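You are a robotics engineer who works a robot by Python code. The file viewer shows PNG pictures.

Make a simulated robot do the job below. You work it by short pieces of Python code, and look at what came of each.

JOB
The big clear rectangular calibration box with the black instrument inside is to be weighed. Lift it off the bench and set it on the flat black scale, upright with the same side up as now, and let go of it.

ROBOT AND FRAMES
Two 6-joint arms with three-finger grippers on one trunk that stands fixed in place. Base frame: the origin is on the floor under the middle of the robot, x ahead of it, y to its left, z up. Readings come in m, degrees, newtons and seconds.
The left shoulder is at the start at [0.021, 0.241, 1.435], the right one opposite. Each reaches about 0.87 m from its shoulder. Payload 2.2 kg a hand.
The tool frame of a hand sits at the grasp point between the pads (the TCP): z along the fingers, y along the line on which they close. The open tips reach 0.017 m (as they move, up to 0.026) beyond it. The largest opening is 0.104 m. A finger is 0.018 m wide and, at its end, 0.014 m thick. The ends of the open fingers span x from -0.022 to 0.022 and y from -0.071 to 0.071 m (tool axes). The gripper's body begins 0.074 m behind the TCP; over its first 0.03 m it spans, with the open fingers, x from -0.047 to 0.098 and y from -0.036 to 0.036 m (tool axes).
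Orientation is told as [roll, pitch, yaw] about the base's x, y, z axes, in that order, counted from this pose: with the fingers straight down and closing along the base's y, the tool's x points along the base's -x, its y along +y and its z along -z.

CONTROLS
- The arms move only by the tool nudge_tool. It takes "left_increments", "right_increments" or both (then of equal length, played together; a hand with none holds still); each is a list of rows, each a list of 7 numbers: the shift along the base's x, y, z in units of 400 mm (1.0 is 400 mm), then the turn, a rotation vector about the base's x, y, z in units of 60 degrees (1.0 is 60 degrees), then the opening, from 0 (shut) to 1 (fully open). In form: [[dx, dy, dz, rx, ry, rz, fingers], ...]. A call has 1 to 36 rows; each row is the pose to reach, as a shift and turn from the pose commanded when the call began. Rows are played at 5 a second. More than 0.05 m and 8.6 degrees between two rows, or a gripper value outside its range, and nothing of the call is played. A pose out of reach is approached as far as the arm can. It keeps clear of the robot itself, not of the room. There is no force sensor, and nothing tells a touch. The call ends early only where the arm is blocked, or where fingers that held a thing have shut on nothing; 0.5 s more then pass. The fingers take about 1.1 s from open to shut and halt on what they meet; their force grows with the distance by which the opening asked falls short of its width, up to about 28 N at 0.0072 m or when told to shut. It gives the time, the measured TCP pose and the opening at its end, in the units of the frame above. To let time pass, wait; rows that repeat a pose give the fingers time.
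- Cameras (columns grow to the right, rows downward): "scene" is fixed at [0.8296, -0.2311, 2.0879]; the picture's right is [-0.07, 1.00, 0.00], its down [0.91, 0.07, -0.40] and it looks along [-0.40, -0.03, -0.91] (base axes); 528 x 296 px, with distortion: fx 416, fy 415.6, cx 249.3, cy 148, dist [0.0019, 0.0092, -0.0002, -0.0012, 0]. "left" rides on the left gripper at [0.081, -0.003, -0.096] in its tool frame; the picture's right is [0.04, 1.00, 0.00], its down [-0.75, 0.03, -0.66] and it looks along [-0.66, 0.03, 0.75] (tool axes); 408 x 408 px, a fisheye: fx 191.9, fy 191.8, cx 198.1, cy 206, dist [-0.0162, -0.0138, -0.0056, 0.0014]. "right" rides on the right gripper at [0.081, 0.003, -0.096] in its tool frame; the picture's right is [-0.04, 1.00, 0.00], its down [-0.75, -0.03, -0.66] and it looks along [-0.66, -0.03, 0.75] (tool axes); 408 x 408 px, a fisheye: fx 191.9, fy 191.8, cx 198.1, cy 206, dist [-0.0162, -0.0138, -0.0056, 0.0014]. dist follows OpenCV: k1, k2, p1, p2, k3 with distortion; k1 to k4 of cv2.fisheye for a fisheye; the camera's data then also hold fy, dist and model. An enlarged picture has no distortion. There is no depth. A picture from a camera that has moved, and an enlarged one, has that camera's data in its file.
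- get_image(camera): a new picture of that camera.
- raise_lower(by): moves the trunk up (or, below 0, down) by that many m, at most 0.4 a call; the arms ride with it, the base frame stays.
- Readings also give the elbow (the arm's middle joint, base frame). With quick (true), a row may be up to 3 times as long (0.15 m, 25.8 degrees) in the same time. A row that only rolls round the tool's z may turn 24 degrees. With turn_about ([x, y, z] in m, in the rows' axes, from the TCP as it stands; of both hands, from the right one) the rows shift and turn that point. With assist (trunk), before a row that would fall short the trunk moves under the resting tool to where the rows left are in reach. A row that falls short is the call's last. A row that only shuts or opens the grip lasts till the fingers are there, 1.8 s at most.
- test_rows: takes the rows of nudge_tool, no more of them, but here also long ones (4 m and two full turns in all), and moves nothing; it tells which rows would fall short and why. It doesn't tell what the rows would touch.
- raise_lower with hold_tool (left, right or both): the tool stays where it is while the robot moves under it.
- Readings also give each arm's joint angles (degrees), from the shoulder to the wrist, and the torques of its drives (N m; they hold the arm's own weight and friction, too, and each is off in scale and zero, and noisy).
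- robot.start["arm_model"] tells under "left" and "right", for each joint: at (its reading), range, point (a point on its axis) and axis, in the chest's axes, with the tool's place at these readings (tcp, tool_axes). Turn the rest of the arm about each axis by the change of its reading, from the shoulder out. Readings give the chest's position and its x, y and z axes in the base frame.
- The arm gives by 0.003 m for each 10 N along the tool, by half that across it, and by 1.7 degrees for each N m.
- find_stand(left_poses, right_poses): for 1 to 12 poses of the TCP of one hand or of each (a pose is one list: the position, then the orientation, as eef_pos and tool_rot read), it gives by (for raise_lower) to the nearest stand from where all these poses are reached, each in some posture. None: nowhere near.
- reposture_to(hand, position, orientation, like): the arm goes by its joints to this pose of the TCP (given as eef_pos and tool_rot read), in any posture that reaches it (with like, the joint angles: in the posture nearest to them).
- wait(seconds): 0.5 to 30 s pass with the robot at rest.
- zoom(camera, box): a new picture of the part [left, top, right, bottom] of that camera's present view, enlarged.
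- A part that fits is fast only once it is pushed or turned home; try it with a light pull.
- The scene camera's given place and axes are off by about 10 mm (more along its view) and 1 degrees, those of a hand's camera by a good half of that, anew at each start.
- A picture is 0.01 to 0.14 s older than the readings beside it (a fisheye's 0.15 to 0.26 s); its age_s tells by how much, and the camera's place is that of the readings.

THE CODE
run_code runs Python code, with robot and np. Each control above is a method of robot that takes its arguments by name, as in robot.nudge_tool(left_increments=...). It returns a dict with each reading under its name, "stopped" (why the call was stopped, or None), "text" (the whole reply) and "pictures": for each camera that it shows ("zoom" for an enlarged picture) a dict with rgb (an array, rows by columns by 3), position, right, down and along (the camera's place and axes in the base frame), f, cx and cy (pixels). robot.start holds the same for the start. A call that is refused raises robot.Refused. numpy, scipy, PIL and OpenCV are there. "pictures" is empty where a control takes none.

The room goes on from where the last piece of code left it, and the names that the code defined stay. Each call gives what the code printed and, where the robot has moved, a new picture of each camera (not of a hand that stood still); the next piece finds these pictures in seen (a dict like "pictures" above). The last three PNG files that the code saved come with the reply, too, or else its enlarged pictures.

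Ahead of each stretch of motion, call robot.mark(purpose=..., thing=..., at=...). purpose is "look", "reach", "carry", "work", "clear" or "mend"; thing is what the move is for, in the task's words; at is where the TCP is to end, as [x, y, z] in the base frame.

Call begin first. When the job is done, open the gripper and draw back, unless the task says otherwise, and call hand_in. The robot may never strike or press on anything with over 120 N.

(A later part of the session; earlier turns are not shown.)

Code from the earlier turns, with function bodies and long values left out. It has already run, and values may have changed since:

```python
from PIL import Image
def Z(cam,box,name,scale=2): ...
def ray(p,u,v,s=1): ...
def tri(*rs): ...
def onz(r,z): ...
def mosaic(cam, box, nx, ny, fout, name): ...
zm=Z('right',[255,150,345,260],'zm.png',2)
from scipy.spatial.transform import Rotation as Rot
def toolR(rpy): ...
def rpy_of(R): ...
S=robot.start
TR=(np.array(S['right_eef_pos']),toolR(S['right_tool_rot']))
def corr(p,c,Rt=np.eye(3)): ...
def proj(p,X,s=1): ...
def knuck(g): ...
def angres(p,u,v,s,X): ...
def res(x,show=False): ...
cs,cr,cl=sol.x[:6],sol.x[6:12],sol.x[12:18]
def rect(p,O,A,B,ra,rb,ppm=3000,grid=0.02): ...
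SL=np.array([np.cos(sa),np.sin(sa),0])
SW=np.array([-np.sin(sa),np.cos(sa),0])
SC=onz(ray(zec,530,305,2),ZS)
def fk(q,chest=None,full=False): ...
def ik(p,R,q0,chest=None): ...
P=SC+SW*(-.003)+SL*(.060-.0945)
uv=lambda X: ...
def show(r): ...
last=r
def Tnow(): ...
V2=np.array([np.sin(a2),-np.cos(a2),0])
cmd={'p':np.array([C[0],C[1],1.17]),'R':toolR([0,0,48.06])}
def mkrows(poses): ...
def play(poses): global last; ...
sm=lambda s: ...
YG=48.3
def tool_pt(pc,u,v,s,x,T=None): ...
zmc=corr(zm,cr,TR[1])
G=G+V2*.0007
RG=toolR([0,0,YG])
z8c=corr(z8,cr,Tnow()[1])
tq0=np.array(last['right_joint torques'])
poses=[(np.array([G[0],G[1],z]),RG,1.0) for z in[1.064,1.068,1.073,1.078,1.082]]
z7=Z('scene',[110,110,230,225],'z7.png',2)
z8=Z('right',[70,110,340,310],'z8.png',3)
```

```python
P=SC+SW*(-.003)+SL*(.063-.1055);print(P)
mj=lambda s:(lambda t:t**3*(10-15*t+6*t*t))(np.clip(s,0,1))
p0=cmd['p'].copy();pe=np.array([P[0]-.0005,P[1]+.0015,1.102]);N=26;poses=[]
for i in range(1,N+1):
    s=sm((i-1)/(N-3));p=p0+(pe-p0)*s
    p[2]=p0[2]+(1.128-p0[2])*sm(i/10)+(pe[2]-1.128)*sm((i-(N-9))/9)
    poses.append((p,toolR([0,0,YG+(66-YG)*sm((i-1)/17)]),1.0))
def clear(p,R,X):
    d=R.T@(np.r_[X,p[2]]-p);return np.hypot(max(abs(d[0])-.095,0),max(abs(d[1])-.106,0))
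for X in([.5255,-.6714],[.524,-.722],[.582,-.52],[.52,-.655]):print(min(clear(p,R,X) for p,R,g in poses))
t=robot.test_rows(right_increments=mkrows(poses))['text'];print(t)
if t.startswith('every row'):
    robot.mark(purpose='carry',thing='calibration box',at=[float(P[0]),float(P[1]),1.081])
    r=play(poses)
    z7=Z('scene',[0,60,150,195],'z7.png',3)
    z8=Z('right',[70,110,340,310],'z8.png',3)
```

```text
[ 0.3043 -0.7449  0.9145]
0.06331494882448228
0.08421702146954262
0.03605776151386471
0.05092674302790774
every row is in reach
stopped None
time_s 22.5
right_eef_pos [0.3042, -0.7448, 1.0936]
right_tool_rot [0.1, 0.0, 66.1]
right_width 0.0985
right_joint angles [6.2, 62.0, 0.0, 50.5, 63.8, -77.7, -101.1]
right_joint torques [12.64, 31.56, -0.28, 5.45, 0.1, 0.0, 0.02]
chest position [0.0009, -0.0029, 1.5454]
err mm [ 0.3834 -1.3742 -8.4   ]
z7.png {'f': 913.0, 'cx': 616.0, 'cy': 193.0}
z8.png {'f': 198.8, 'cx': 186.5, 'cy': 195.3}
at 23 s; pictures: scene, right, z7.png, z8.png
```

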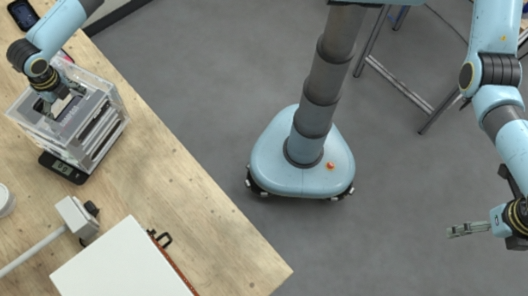

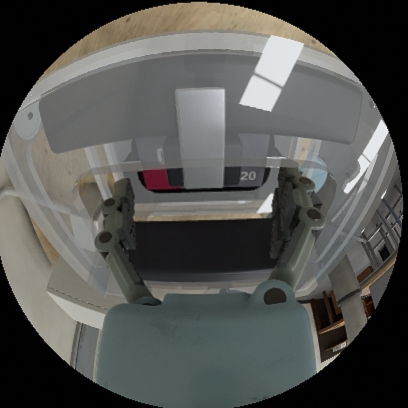

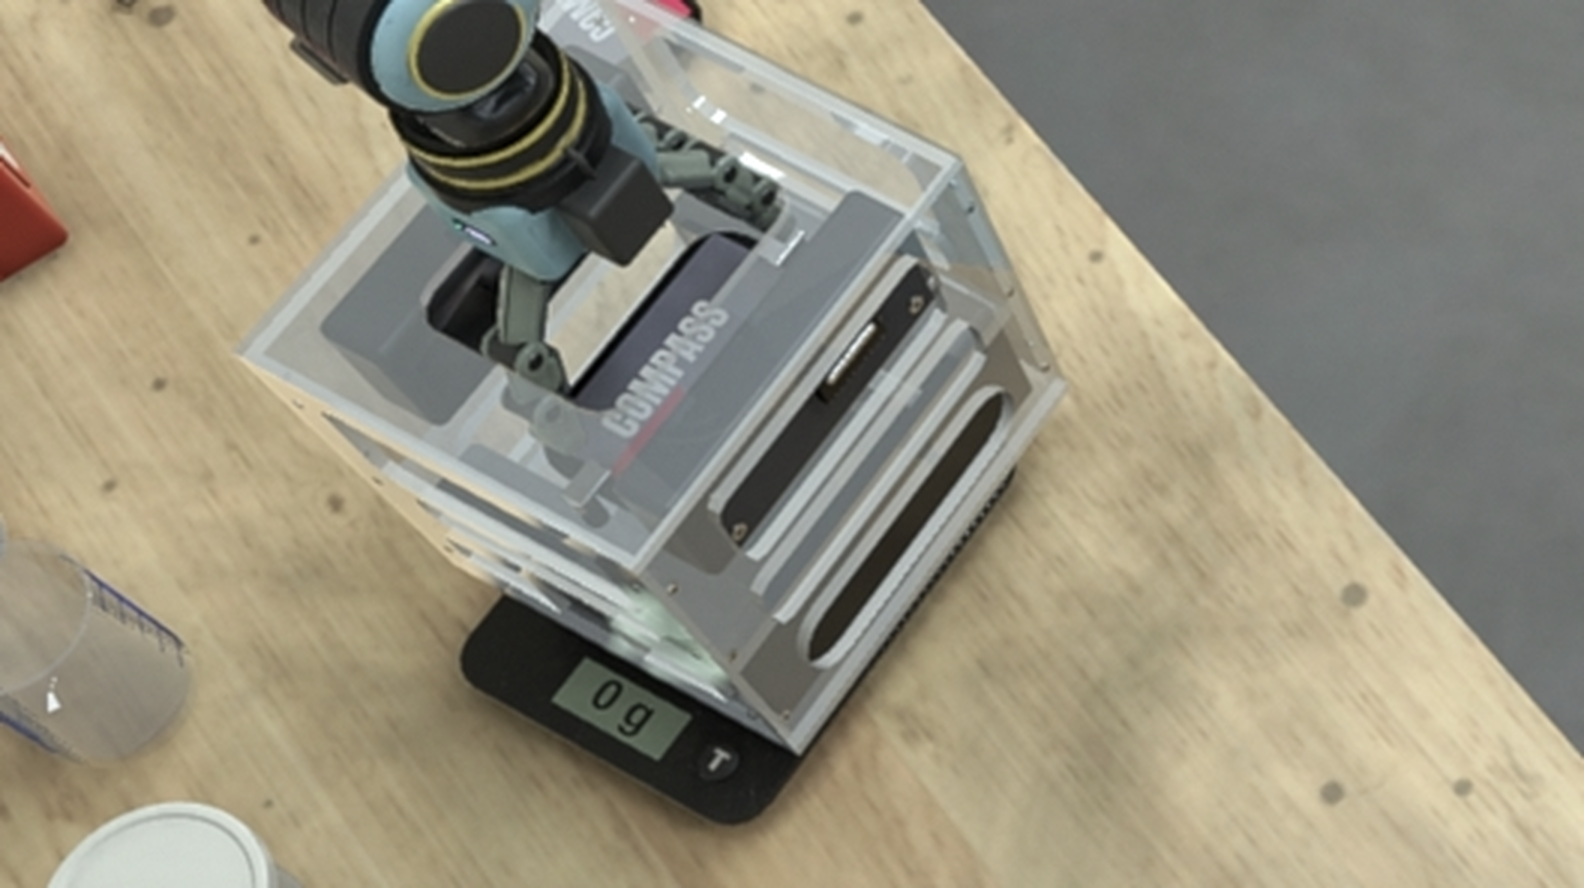

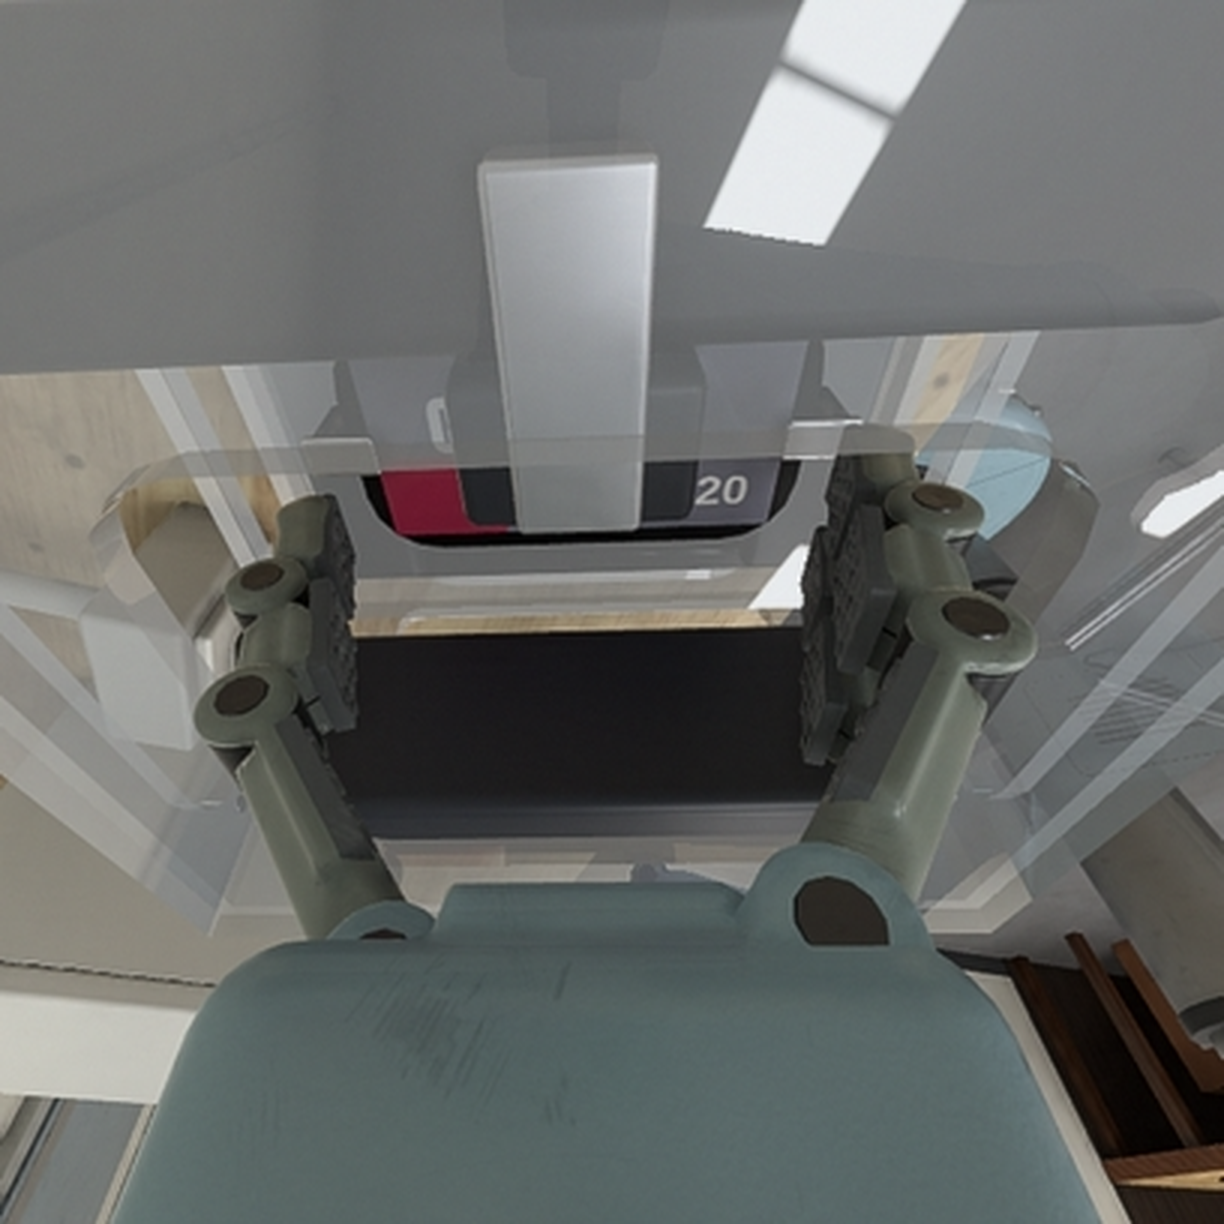

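```python
z7c=corr(z7,cs)
sf=lambda X:np.array([(X-SC)@SW,(X-SC)@SL,X[2]])*1000
for n,(u,v,z) in {'B4':(799,755,.925),'B2':(1068,388,.925),'Bedge':(505,592,.929),'T4':(636,566,1.128),'T2':(959,157,1.128),'T3':(233,353,1.132),'button':(716,760,.9167)}.items():print(n,sf(onz(ray(z7c,u,v,3),z)))
```

```text
B4 [ 85.711  62.415 925.   ]
B2 [  83.8592 -147.4826  925.    ]
Bedge [-77.0062  62.6699 929.    ]
T4 [  91.3314   59.8829 1128.    ]
T2 [  90.3423 -147.2991 1128.    ]
T3 [ -99.9408   62.6315 1132.    ]
button [ 50.413   80.7553 916.7   ]
at 23 s; pictures: none, as the robot has not moved
```

```python
p0=cmd['p'].copy();Rs=cmd['R'].copy();poses=[]
zs=[1.100,1.097,1.094,1.091,1.0885,1.086,1.0835,1.0815,1.0805]
for i,z in enumerate(zs):
    s=sm((i+1)/4);k=np.clip((1.089-z)/.0085,0,1)
    p=p0+SW*.002*s+np.array([.0004,-.0013,0])*k;p[2]=z
    poses.append((p,Rot.from_rotvec(SL*np.radians(1.2)*s).as_matrix()@Rs,1.0))
robot.mark(purpose='carry',thing='calibration box',at=[float(x) for x in poses[-1][0]])
r=play(poses)
z7=Z('scene',[0,60,150,195],'z7.png',3)
```

```text
stopped None
time_s 24.7
right_eef_pos [0.3038, -0.7438, 1.0809]
right_tool_rot [0.2, -1.4, 66.0]
right_width 0.0991
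right_joint angles [10.3, 59.5, 0.0, 45.0, 61.9, -77.4, -105.1]
right_joint torques [8.28, 21.61, -0.49, 4.0, 0.51, -0.2, 0.06]
chest position [0.0005, 0.0001, 1.5448]
err mm [-1.2301 -0.9013  0.4   ]
z7.png {'f': 913.0, 'cx': 616.0, 'cy': 193.0}
at 25 s; pictures: scene, right, z7.png
```

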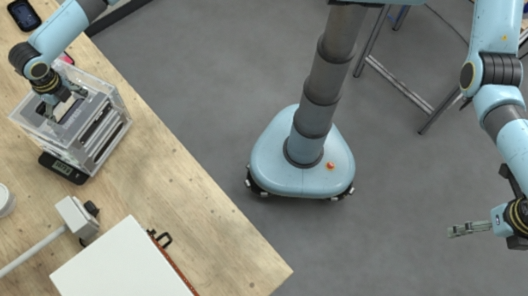

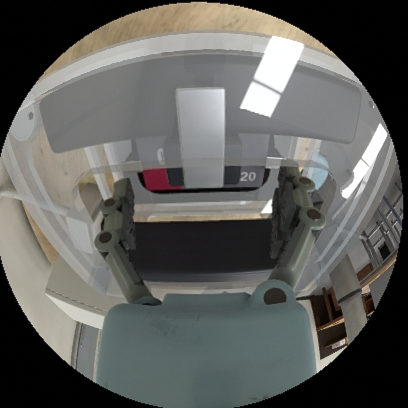

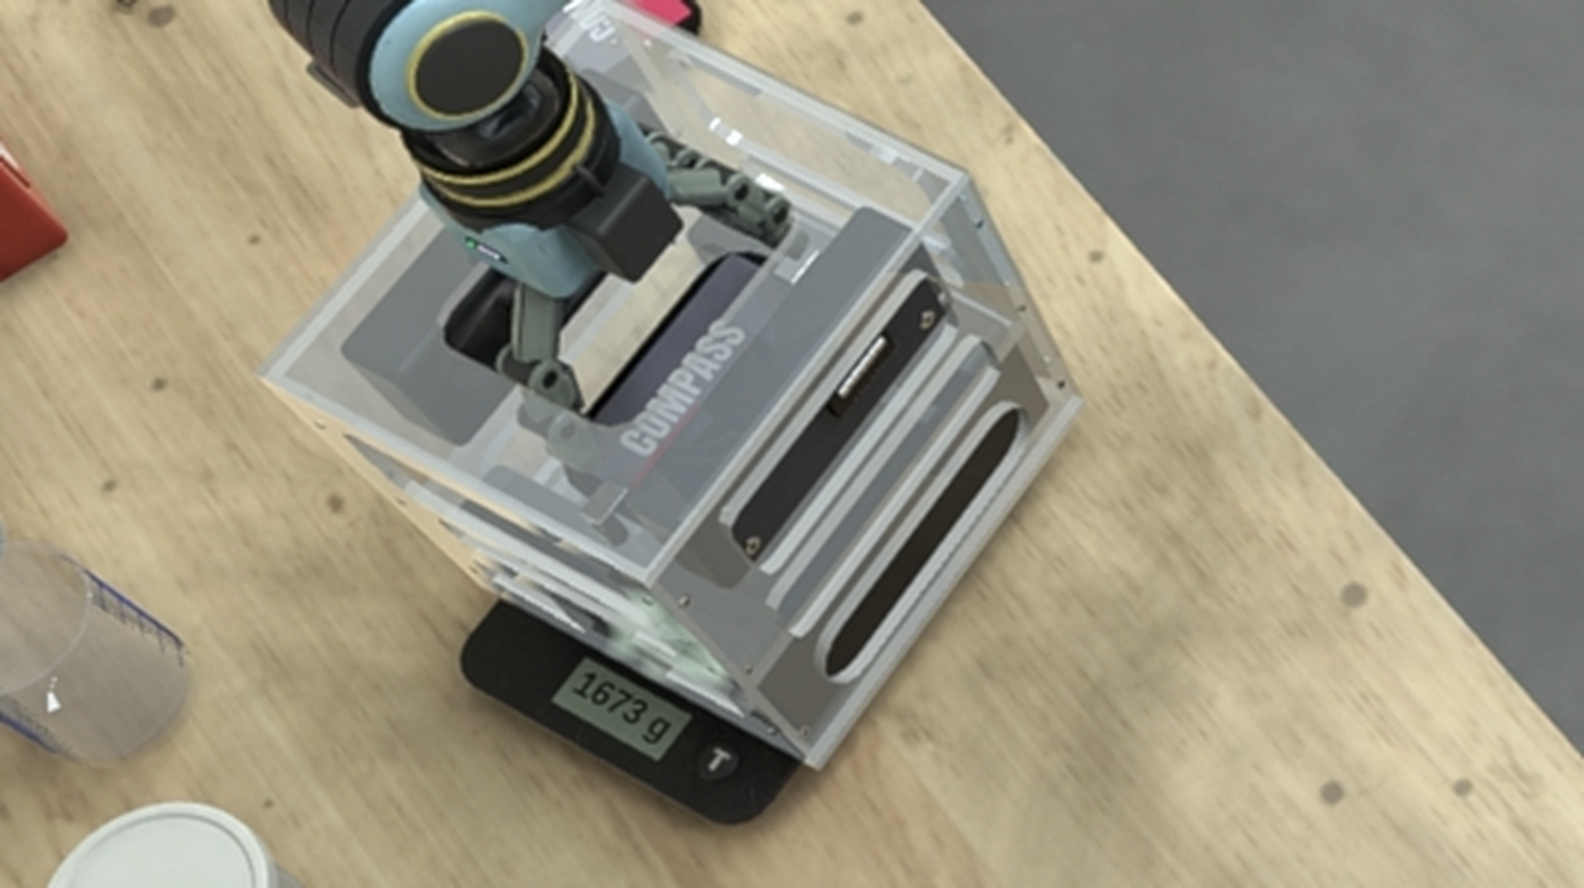

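```python
p0=cmd['p'].copy();Rs=cmd['R'].copy()
robot.mark(purpose='clear',thing='calibration box',at=[float(p0[0]),float(p0[1]),1.235])
up=[(np.array([p0[0],p0[1],z]),Rs,g) for z,g in zip([1.086,1.097,1.113,1.132,1.153,1.175,1.196,1.214,1.228,1.235],[.6,.6,.6,.6,.6,.6,.75,.9,1,1])]
t=robot.test_rows(right_increments=mkrows(up))['text'];print(t)
r=play([(p0,Rs,0.6)])
if r['stopped'] is None and r['right_width']<0.068 and t.startswith('every row'):
    r=play(up)
z7=Z('scene',[0,60,150,195],'z7.png',3)
```

```text
right hand would fall short: row 9, 10 (row 9: the arm can't take that pose from this posture; short by 0.005 m and 0.0 degrees; the last pose is in reach with the trunk moved by -0.25 m; with assist the robot looks for a place from which the rows are in reach)
stopped None
time_s 25.6
right_eef_pos [0.3035, -0.7421, 1.0805]
right_tool_rot [0.1, -1.3, 66.0]
right_width 0.0624
right_joint angles [9.6, 59.7, 0.0, 45.8, 62.2, -77.3, -104.5]
right_joint torques [8.23, 21.06, -0.47, 3.1, 0.05, -0.06, 0.0]
chest position [0.0003, 0.0004, 1.5448]
err mm [-1.5301  0.7987  0.    ]
z7.png {'f': 913.0, 'cx': 616.0, 'cy': 193.0}
at 26 s; pictures: scene, right, z7.png
```

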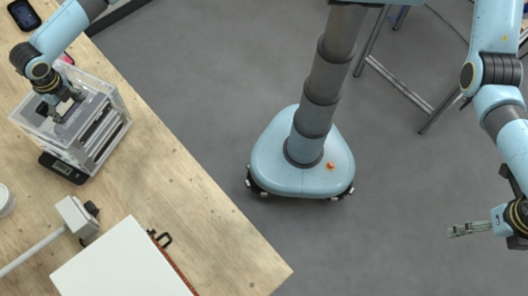

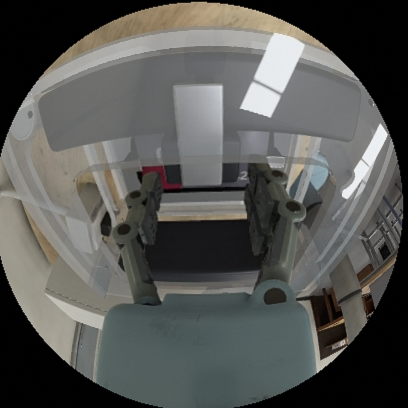

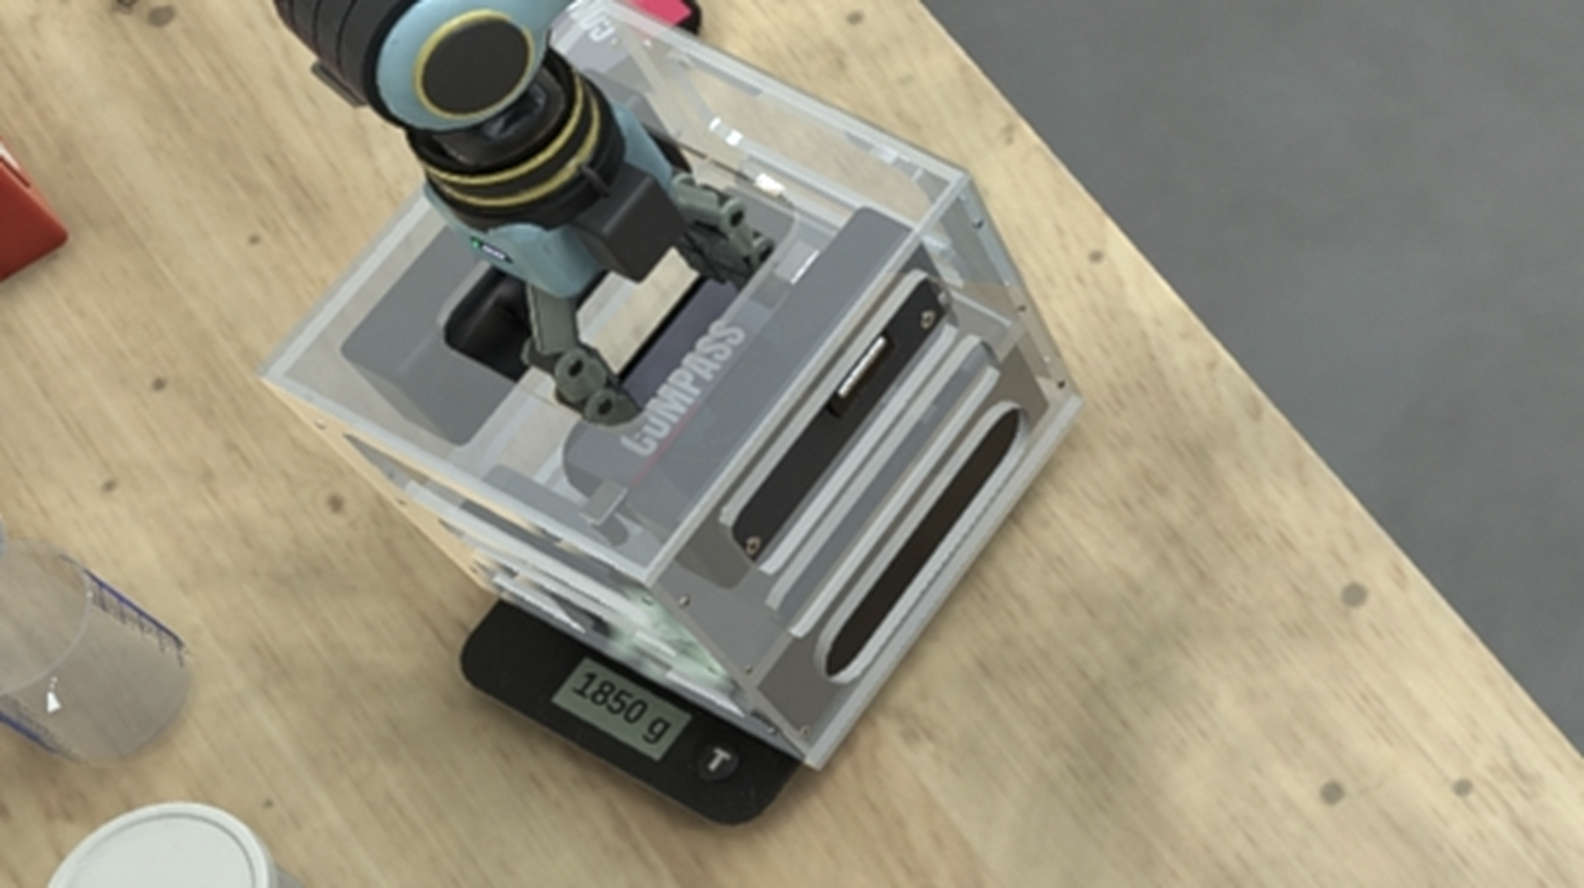

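```python
zs=[1.086,1.097,1.113,1.132,1.153,1.174,1.194,1.211,1.225,1.235,1.240]
ks=[0,0,0,0,0,.06,.22,.46,.72,.92,1];gs=[.6]*6+[.75,.9,1,1,1]
up=[(np.array([p0[0]+.075*k,p0[1]+.05*k,z]),Rs,g) for z,k,g in zip(zs,ks,gs)]
t=robot.test_rows(right_increments=mkrows(up))['text'];print(t)
if t.startswith('every row'):
    robot.mark(purpose='clear',thing='calibration box',at=[float(x) for x in up[-1][0]])
    r=play(up)
    z7=Z('scene',[0,45,150,195],'z7.png',3)
    now=robot.get_image(camera='scene')['pictures']['scene']['rgb']
    Image.fromarray(np.hstack([S['pictures']['scene']['rgb'][:,:300],now[:,:300]])).resize((1500,740),Image.LANCZOS).save('cmp.png')
```

```text
every row is in reach
stopped None
time_s 28.2
right_eef_pos [0.3813, -0.6926, 1.2417]
right_tool_rot [0.1, -1.2, 66.0]
right_width 0.1037
right_joint angles [20.0, 65.4, 0.0, 65.7, 61.0, -98.7, -88.0]
right_joint torques [10.17, 20.09, -0.44, 3.77, 0.16, -0.03, -0.06]
chest position [0.0003, 0.0003, 1.5448]
err mm [1.2699 0.2987 1.7   ]
z7.png {'f': 821.8, 'cx': 554.4, 'cy': 203.3}
at 28 s; pictures: scene, right, z7.png, cmp.png
```

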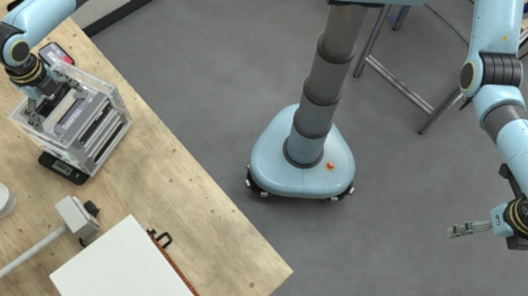

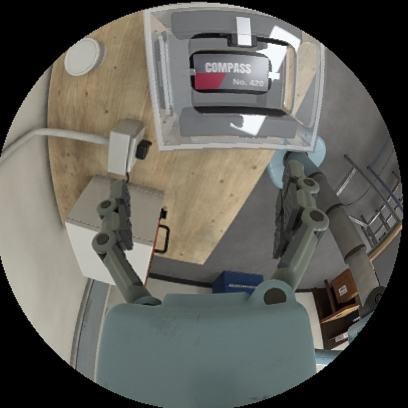

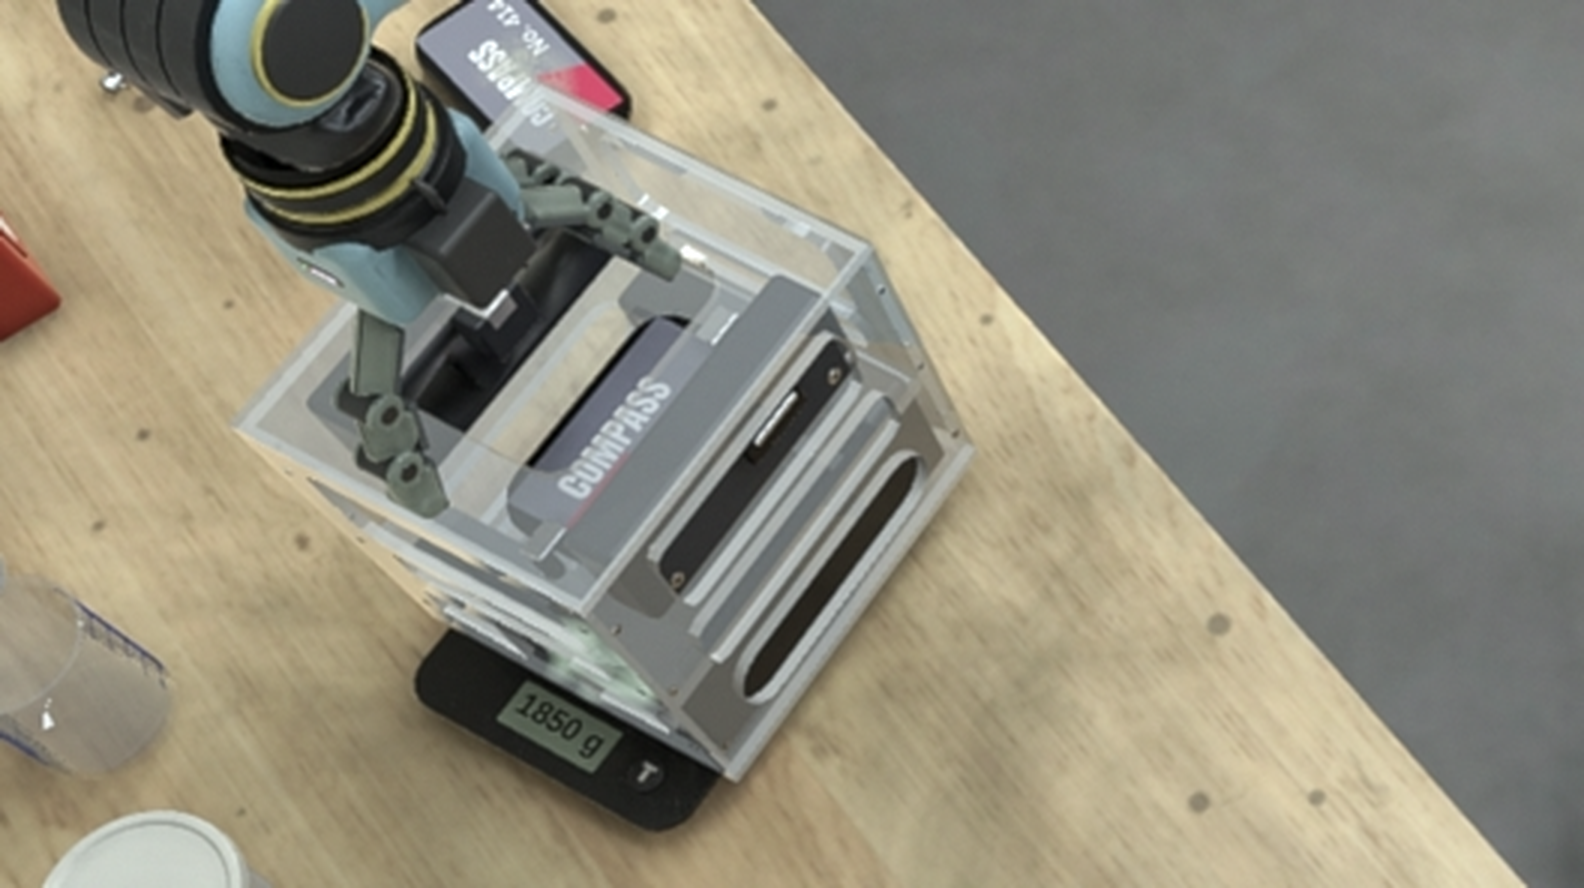

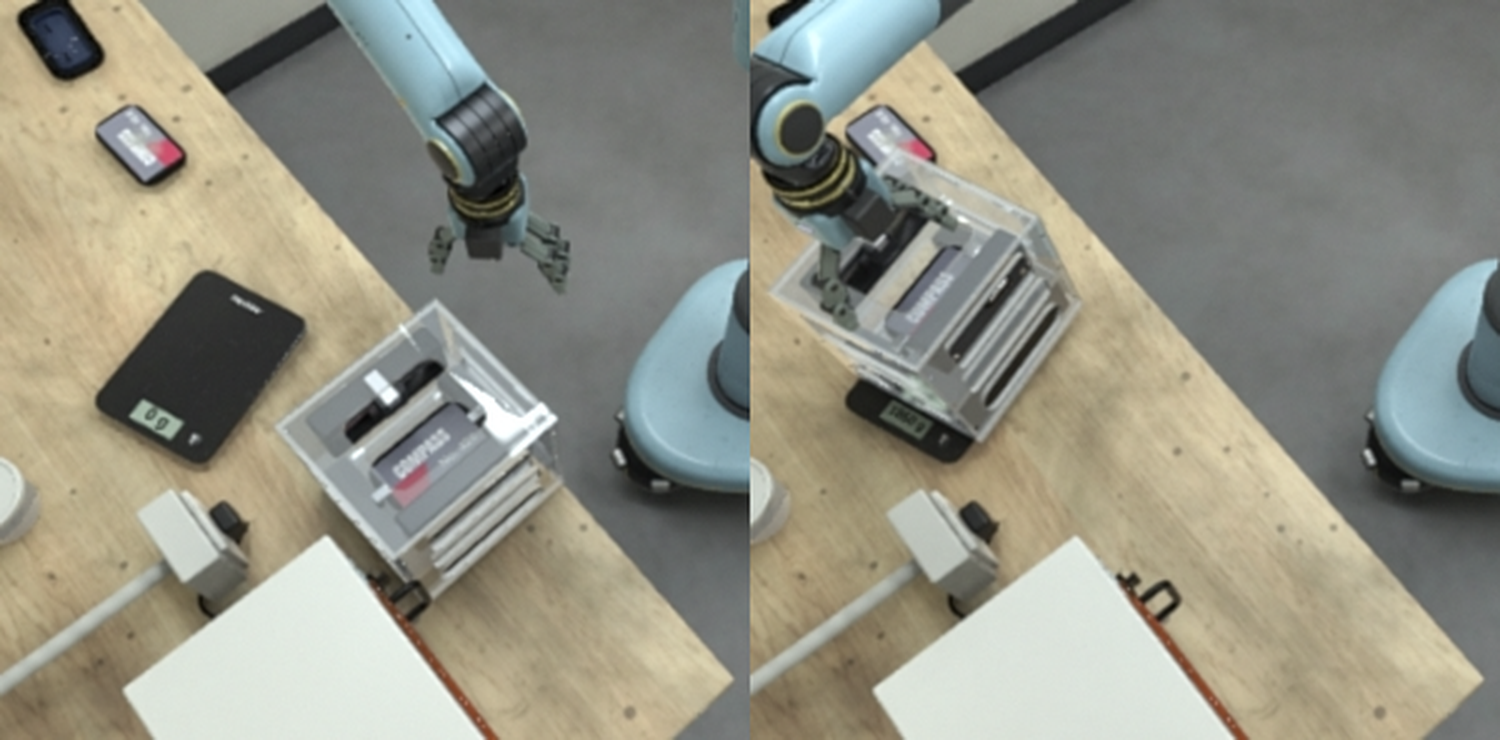

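Request:
hand_in()

```text
Handed in.
```

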